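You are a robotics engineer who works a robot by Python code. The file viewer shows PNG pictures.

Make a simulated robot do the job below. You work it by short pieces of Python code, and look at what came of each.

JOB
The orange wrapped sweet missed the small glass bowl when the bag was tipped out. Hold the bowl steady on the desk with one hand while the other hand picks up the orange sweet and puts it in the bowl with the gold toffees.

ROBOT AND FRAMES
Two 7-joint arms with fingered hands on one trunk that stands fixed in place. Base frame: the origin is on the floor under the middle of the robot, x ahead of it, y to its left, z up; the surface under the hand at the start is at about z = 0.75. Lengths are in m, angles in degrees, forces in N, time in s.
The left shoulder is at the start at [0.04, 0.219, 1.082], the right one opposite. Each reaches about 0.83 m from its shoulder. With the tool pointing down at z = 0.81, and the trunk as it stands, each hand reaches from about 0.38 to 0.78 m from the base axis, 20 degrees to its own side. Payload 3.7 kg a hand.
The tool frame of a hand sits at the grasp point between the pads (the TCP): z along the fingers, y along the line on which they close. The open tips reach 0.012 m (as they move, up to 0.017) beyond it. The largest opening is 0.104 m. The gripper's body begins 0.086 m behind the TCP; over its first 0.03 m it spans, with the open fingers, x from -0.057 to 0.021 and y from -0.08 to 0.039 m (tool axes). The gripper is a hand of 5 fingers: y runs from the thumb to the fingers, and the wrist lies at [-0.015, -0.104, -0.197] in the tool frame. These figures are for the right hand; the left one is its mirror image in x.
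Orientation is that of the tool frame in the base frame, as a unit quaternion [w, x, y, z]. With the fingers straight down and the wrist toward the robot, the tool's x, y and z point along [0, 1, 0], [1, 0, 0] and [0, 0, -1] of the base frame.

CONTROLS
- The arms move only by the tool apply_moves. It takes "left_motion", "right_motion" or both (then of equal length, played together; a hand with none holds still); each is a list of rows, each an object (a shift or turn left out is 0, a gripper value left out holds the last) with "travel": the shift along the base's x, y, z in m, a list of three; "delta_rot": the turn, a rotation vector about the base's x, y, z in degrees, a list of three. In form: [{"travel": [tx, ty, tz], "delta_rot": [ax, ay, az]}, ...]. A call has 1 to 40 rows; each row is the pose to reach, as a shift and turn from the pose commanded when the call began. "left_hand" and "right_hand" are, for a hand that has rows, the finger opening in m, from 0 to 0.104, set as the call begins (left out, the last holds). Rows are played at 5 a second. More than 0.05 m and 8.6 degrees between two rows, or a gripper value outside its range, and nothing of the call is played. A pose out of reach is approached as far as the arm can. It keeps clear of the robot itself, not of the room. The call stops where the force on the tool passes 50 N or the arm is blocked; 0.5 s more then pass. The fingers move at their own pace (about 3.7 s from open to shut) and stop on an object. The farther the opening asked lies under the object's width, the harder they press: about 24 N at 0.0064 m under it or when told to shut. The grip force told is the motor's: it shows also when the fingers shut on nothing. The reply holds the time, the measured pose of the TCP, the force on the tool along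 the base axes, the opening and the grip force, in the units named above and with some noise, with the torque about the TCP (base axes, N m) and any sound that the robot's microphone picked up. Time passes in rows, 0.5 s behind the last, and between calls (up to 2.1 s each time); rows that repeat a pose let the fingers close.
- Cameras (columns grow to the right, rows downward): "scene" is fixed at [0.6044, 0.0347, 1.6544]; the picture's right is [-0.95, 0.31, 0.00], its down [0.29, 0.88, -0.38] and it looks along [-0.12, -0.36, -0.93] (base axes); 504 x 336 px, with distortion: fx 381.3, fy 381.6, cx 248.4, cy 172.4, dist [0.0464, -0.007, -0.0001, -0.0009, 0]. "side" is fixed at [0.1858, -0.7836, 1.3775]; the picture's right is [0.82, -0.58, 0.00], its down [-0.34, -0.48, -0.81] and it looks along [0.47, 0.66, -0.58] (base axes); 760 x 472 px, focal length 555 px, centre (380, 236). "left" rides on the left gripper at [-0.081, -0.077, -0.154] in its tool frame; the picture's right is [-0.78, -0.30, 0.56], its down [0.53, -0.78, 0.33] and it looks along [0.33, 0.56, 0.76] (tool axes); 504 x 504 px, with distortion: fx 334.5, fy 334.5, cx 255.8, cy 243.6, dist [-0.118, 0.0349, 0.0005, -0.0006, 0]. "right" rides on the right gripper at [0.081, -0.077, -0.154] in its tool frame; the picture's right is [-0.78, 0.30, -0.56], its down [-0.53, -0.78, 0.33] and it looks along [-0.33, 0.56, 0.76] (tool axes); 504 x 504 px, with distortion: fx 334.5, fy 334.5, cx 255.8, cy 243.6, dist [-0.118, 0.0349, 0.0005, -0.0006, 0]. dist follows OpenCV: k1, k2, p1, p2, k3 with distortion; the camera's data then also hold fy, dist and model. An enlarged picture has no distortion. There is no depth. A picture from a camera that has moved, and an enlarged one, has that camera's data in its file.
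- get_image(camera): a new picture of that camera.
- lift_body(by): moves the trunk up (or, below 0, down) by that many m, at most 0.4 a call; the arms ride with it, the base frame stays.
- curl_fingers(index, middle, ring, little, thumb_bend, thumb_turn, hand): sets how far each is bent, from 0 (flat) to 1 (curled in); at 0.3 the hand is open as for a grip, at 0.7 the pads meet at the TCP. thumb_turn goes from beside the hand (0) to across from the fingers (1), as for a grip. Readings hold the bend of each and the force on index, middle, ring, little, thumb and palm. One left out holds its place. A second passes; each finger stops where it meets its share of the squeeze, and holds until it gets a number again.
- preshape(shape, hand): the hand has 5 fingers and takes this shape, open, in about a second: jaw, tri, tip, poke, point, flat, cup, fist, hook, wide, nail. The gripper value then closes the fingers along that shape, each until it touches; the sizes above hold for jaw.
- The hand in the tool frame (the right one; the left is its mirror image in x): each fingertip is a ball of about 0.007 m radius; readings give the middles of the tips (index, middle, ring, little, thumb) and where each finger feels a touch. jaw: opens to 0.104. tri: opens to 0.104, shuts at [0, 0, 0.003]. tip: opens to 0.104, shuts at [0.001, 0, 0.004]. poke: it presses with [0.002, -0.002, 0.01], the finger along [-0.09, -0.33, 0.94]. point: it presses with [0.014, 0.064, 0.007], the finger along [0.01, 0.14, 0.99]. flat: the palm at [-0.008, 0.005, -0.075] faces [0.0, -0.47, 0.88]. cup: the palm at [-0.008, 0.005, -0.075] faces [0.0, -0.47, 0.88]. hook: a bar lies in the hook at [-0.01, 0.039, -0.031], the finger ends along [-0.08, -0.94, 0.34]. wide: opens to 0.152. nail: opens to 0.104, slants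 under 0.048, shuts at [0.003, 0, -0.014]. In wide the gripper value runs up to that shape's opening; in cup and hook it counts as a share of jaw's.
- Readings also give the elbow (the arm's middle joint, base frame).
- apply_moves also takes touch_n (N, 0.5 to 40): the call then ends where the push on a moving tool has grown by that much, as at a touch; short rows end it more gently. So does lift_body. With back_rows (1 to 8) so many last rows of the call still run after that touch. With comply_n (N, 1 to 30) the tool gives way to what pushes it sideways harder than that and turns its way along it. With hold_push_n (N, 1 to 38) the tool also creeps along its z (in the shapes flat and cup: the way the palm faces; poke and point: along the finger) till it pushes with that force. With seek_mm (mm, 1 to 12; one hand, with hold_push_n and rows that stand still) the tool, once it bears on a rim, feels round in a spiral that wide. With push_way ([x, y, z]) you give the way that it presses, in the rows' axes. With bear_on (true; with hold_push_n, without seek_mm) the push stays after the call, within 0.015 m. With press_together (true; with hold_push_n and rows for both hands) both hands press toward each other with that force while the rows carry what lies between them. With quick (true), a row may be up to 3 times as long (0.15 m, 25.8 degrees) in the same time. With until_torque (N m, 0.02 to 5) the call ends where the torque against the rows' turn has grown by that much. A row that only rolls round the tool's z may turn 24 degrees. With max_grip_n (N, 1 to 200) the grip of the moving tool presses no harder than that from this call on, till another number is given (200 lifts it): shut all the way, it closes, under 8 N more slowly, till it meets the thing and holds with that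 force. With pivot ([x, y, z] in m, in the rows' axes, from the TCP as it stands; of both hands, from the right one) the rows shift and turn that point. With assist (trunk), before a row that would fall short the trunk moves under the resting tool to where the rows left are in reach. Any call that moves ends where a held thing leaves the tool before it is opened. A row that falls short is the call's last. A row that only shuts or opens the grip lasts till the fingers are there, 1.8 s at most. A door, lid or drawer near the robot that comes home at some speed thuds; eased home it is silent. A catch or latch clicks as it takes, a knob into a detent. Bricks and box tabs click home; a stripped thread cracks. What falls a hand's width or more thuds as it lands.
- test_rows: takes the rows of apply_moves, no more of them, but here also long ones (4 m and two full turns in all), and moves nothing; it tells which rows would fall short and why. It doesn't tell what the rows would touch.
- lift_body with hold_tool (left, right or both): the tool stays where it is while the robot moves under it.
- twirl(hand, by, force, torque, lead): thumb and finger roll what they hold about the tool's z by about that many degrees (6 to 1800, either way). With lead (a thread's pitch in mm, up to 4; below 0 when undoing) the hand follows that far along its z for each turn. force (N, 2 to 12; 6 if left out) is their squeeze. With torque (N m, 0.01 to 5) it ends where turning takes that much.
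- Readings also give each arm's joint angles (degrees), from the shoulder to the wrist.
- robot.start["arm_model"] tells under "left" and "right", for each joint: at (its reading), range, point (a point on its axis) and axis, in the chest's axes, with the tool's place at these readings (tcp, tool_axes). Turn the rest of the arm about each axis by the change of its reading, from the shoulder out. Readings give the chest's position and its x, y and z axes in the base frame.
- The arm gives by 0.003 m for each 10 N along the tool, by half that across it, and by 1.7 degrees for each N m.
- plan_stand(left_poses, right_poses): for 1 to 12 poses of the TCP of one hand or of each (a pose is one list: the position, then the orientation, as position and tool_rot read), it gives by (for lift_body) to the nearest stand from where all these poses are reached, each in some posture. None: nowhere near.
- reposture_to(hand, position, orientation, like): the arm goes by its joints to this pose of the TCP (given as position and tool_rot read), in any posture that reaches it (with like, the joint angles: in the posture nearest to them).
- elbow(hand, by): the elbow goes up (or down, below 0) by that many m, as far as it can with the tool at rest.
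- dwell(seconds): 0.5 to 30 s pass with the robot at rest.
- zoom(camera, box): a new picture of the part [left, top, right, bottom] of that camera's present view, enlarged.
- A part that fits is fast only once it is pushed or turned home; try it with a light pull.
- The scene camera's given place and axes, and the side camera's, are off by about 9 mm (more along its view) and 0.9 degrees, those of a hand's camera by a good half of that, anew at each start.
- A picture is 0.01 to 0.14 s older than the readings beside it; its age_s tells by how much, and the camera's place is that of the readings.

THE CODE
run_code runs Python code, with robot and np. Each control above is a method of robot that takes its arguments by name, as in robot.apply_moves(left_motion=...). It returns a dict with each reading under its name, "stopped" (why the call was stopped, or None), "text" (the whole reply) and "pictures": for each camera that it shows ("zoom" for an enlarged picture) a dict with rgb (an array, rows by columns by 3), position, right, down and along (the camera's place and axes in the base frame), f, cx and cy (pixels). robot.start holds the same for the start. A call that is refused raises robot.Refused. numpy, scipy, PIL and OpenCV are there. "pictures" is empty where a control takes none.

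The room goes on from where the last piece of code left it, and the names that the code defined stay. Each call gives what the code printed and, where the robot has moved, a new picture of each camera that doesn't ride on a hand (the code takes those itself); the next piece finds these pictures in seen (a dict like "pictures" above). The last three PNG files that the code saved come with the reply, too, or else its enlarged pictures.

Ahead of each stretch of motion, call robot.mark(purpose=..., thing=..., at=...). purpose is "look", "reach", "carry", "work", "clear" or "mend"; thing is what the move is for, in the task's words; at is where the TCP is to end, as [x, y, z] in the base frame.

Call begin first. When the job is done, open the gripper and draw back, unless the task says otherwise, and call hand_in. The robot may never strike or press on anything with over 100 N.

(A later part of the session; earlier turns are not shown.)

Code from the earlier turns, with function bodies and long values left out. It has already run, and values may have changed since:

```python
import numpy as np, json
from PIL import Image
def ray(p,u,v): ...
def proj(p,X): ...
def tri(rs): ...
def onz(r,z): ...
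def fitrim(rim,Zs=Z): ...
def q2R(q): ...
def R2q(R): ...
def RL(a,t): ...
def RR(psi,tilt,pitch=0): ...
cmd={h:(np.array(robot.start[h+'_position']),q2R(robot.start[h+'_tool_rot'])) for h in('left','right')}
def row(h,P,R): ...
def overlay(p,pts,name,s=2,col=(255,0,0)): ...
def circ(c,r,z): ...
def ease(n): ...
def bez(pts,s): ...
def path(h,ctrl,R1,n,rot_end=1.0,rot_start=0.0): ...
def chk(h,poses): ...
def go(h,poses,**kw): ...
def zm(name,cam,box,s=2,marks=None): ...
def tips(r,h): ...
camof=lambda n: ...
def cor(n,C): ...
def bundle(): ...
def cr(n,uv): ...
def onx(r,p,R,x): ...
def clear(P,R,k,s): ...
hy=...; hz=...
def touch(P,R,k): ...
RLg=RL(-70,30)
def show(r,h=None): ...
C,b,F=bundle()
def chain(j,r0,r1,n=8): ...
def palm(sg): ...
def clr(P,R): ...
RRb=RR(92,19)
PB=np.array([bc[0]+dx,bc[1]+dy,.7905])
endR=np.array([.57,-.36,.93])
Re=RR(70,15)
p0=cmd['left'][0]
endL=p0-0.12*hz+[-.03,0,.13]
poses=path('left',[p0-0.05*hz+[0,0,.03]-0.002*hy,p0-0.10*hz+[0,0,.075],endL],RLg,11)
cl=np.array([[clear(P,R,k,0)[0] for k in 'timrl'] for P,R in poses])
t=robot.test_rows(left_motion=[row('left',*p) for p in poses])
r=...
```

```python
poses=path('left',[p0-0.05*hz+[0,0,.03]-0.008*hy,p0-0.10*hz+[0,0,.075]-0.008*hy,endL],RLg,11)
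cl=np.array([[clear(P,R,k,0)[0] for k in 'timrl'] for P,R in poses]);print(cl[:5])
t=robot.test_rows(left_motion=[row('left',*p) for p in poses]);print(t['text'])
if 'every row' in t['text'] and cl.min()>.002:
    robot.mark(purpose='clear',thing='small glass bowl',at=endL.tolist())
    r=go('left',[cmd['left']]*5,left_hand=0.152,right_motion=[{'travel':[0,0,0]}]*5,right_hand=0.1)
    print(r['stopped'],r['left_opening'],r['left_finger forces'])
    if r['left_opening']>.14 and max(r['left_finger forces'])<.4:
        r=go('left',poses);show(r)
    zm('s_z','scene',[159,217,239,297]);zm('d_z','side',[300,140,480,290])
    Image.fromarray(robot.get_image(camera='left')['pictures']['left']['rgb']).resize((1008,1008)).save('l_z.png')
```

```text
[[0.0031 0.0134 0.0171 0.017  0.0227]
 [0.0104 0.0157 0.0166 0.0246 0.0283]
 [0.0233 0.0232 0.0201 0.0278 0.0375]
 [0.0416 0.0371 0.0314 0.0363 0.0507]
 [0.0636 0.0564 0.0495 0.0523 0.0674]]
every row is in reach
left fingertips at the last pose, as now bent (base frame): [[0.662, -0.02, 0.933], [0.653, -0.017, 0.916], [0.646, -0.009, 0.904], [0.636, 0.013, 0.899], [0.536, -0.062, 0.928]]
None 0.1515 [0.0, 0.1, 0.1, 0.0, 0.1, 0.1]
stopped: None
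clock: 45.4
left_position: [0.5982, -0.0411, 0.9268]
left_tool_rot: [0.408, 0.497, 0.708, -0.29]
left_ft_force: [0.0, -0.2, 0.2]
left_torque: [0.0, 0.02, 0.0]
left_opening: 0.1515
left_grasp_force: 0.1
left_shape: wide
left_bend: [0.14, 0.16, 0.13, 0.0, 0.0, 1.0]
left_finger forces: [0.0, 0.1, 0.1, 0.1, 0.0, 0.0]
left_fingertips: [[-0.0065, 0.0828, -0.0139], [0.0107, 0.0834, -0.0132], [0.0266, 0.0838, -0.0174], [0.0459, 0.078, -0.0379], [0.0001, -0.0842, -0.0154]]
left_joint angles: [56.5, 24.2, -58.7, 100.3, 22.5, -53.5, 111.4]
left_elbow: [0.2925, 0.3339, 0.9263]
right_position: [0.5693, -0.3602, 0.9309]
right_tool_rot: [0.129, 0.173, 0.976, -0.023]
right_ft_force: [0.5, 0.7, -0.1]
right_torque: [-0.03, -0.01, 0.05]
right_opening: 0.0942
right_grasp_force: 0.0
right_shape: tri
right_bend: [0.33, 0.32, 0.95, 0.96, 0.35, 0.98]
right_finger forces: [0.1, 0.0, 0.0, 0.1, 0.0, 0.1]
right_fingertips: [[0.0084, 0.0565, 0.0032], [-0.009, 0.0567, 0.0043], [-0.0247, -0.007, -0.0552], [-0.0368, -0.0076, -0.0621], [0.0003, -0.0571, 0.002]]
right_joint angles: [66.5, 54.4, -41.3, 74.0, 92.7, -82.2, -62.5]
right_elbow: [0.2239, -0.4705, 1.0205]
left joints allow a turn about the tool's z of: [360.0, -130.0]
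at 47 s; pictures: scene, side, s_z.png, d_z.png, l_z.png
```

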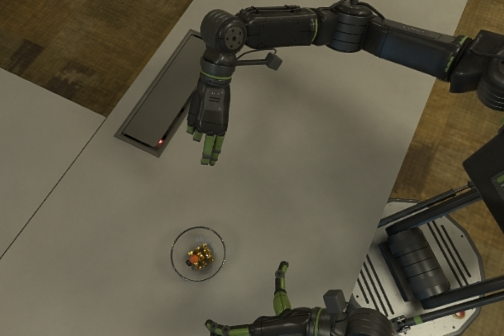

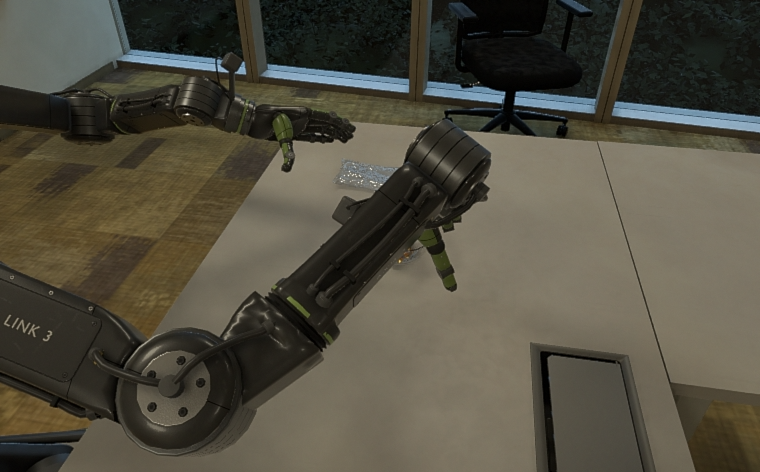

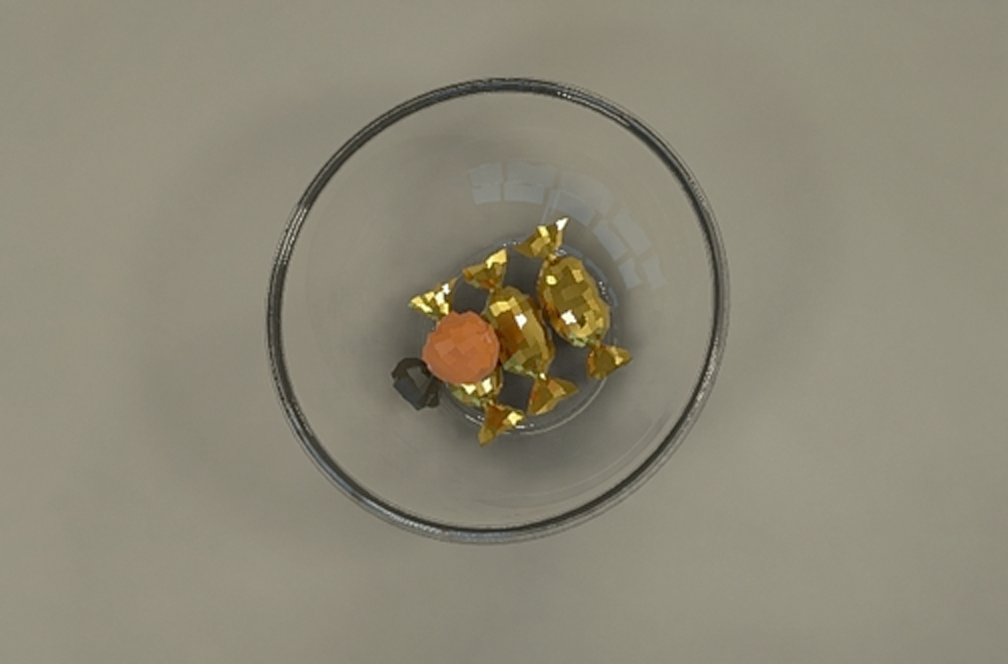

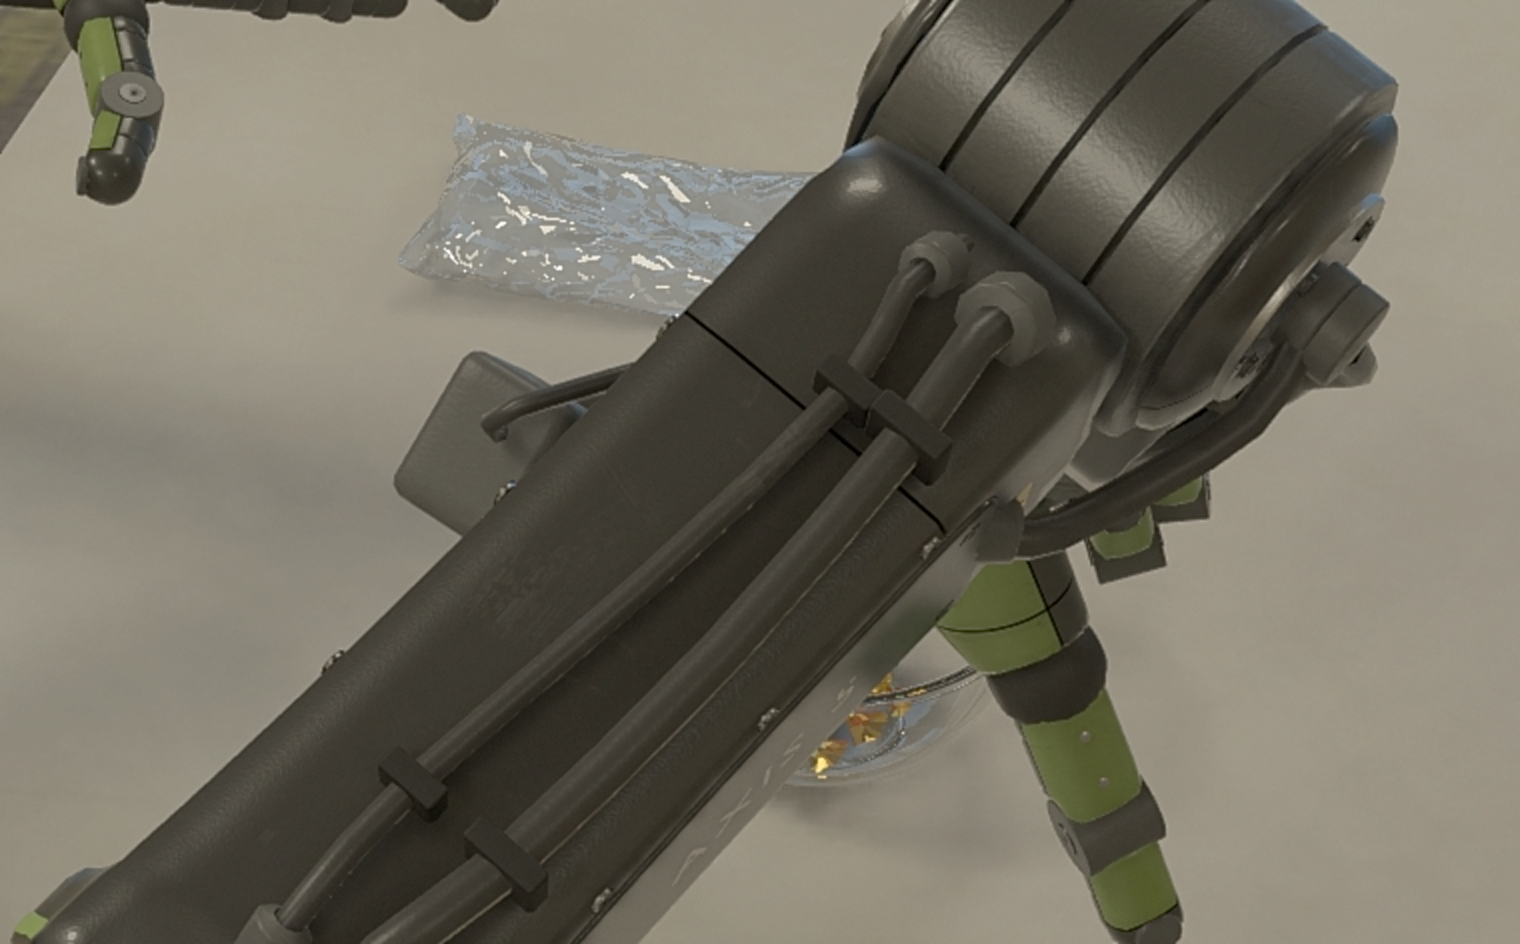

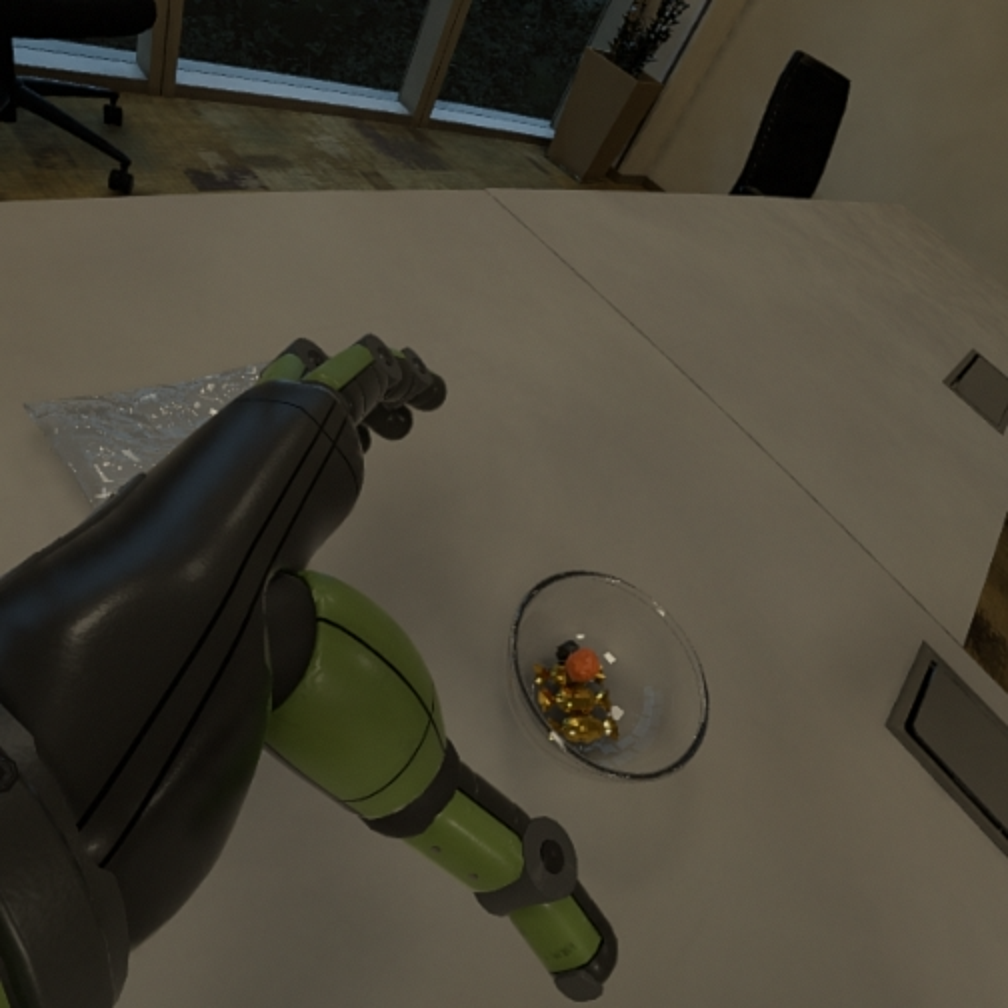

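Request:
hand_in()

```text
Handed in.
```

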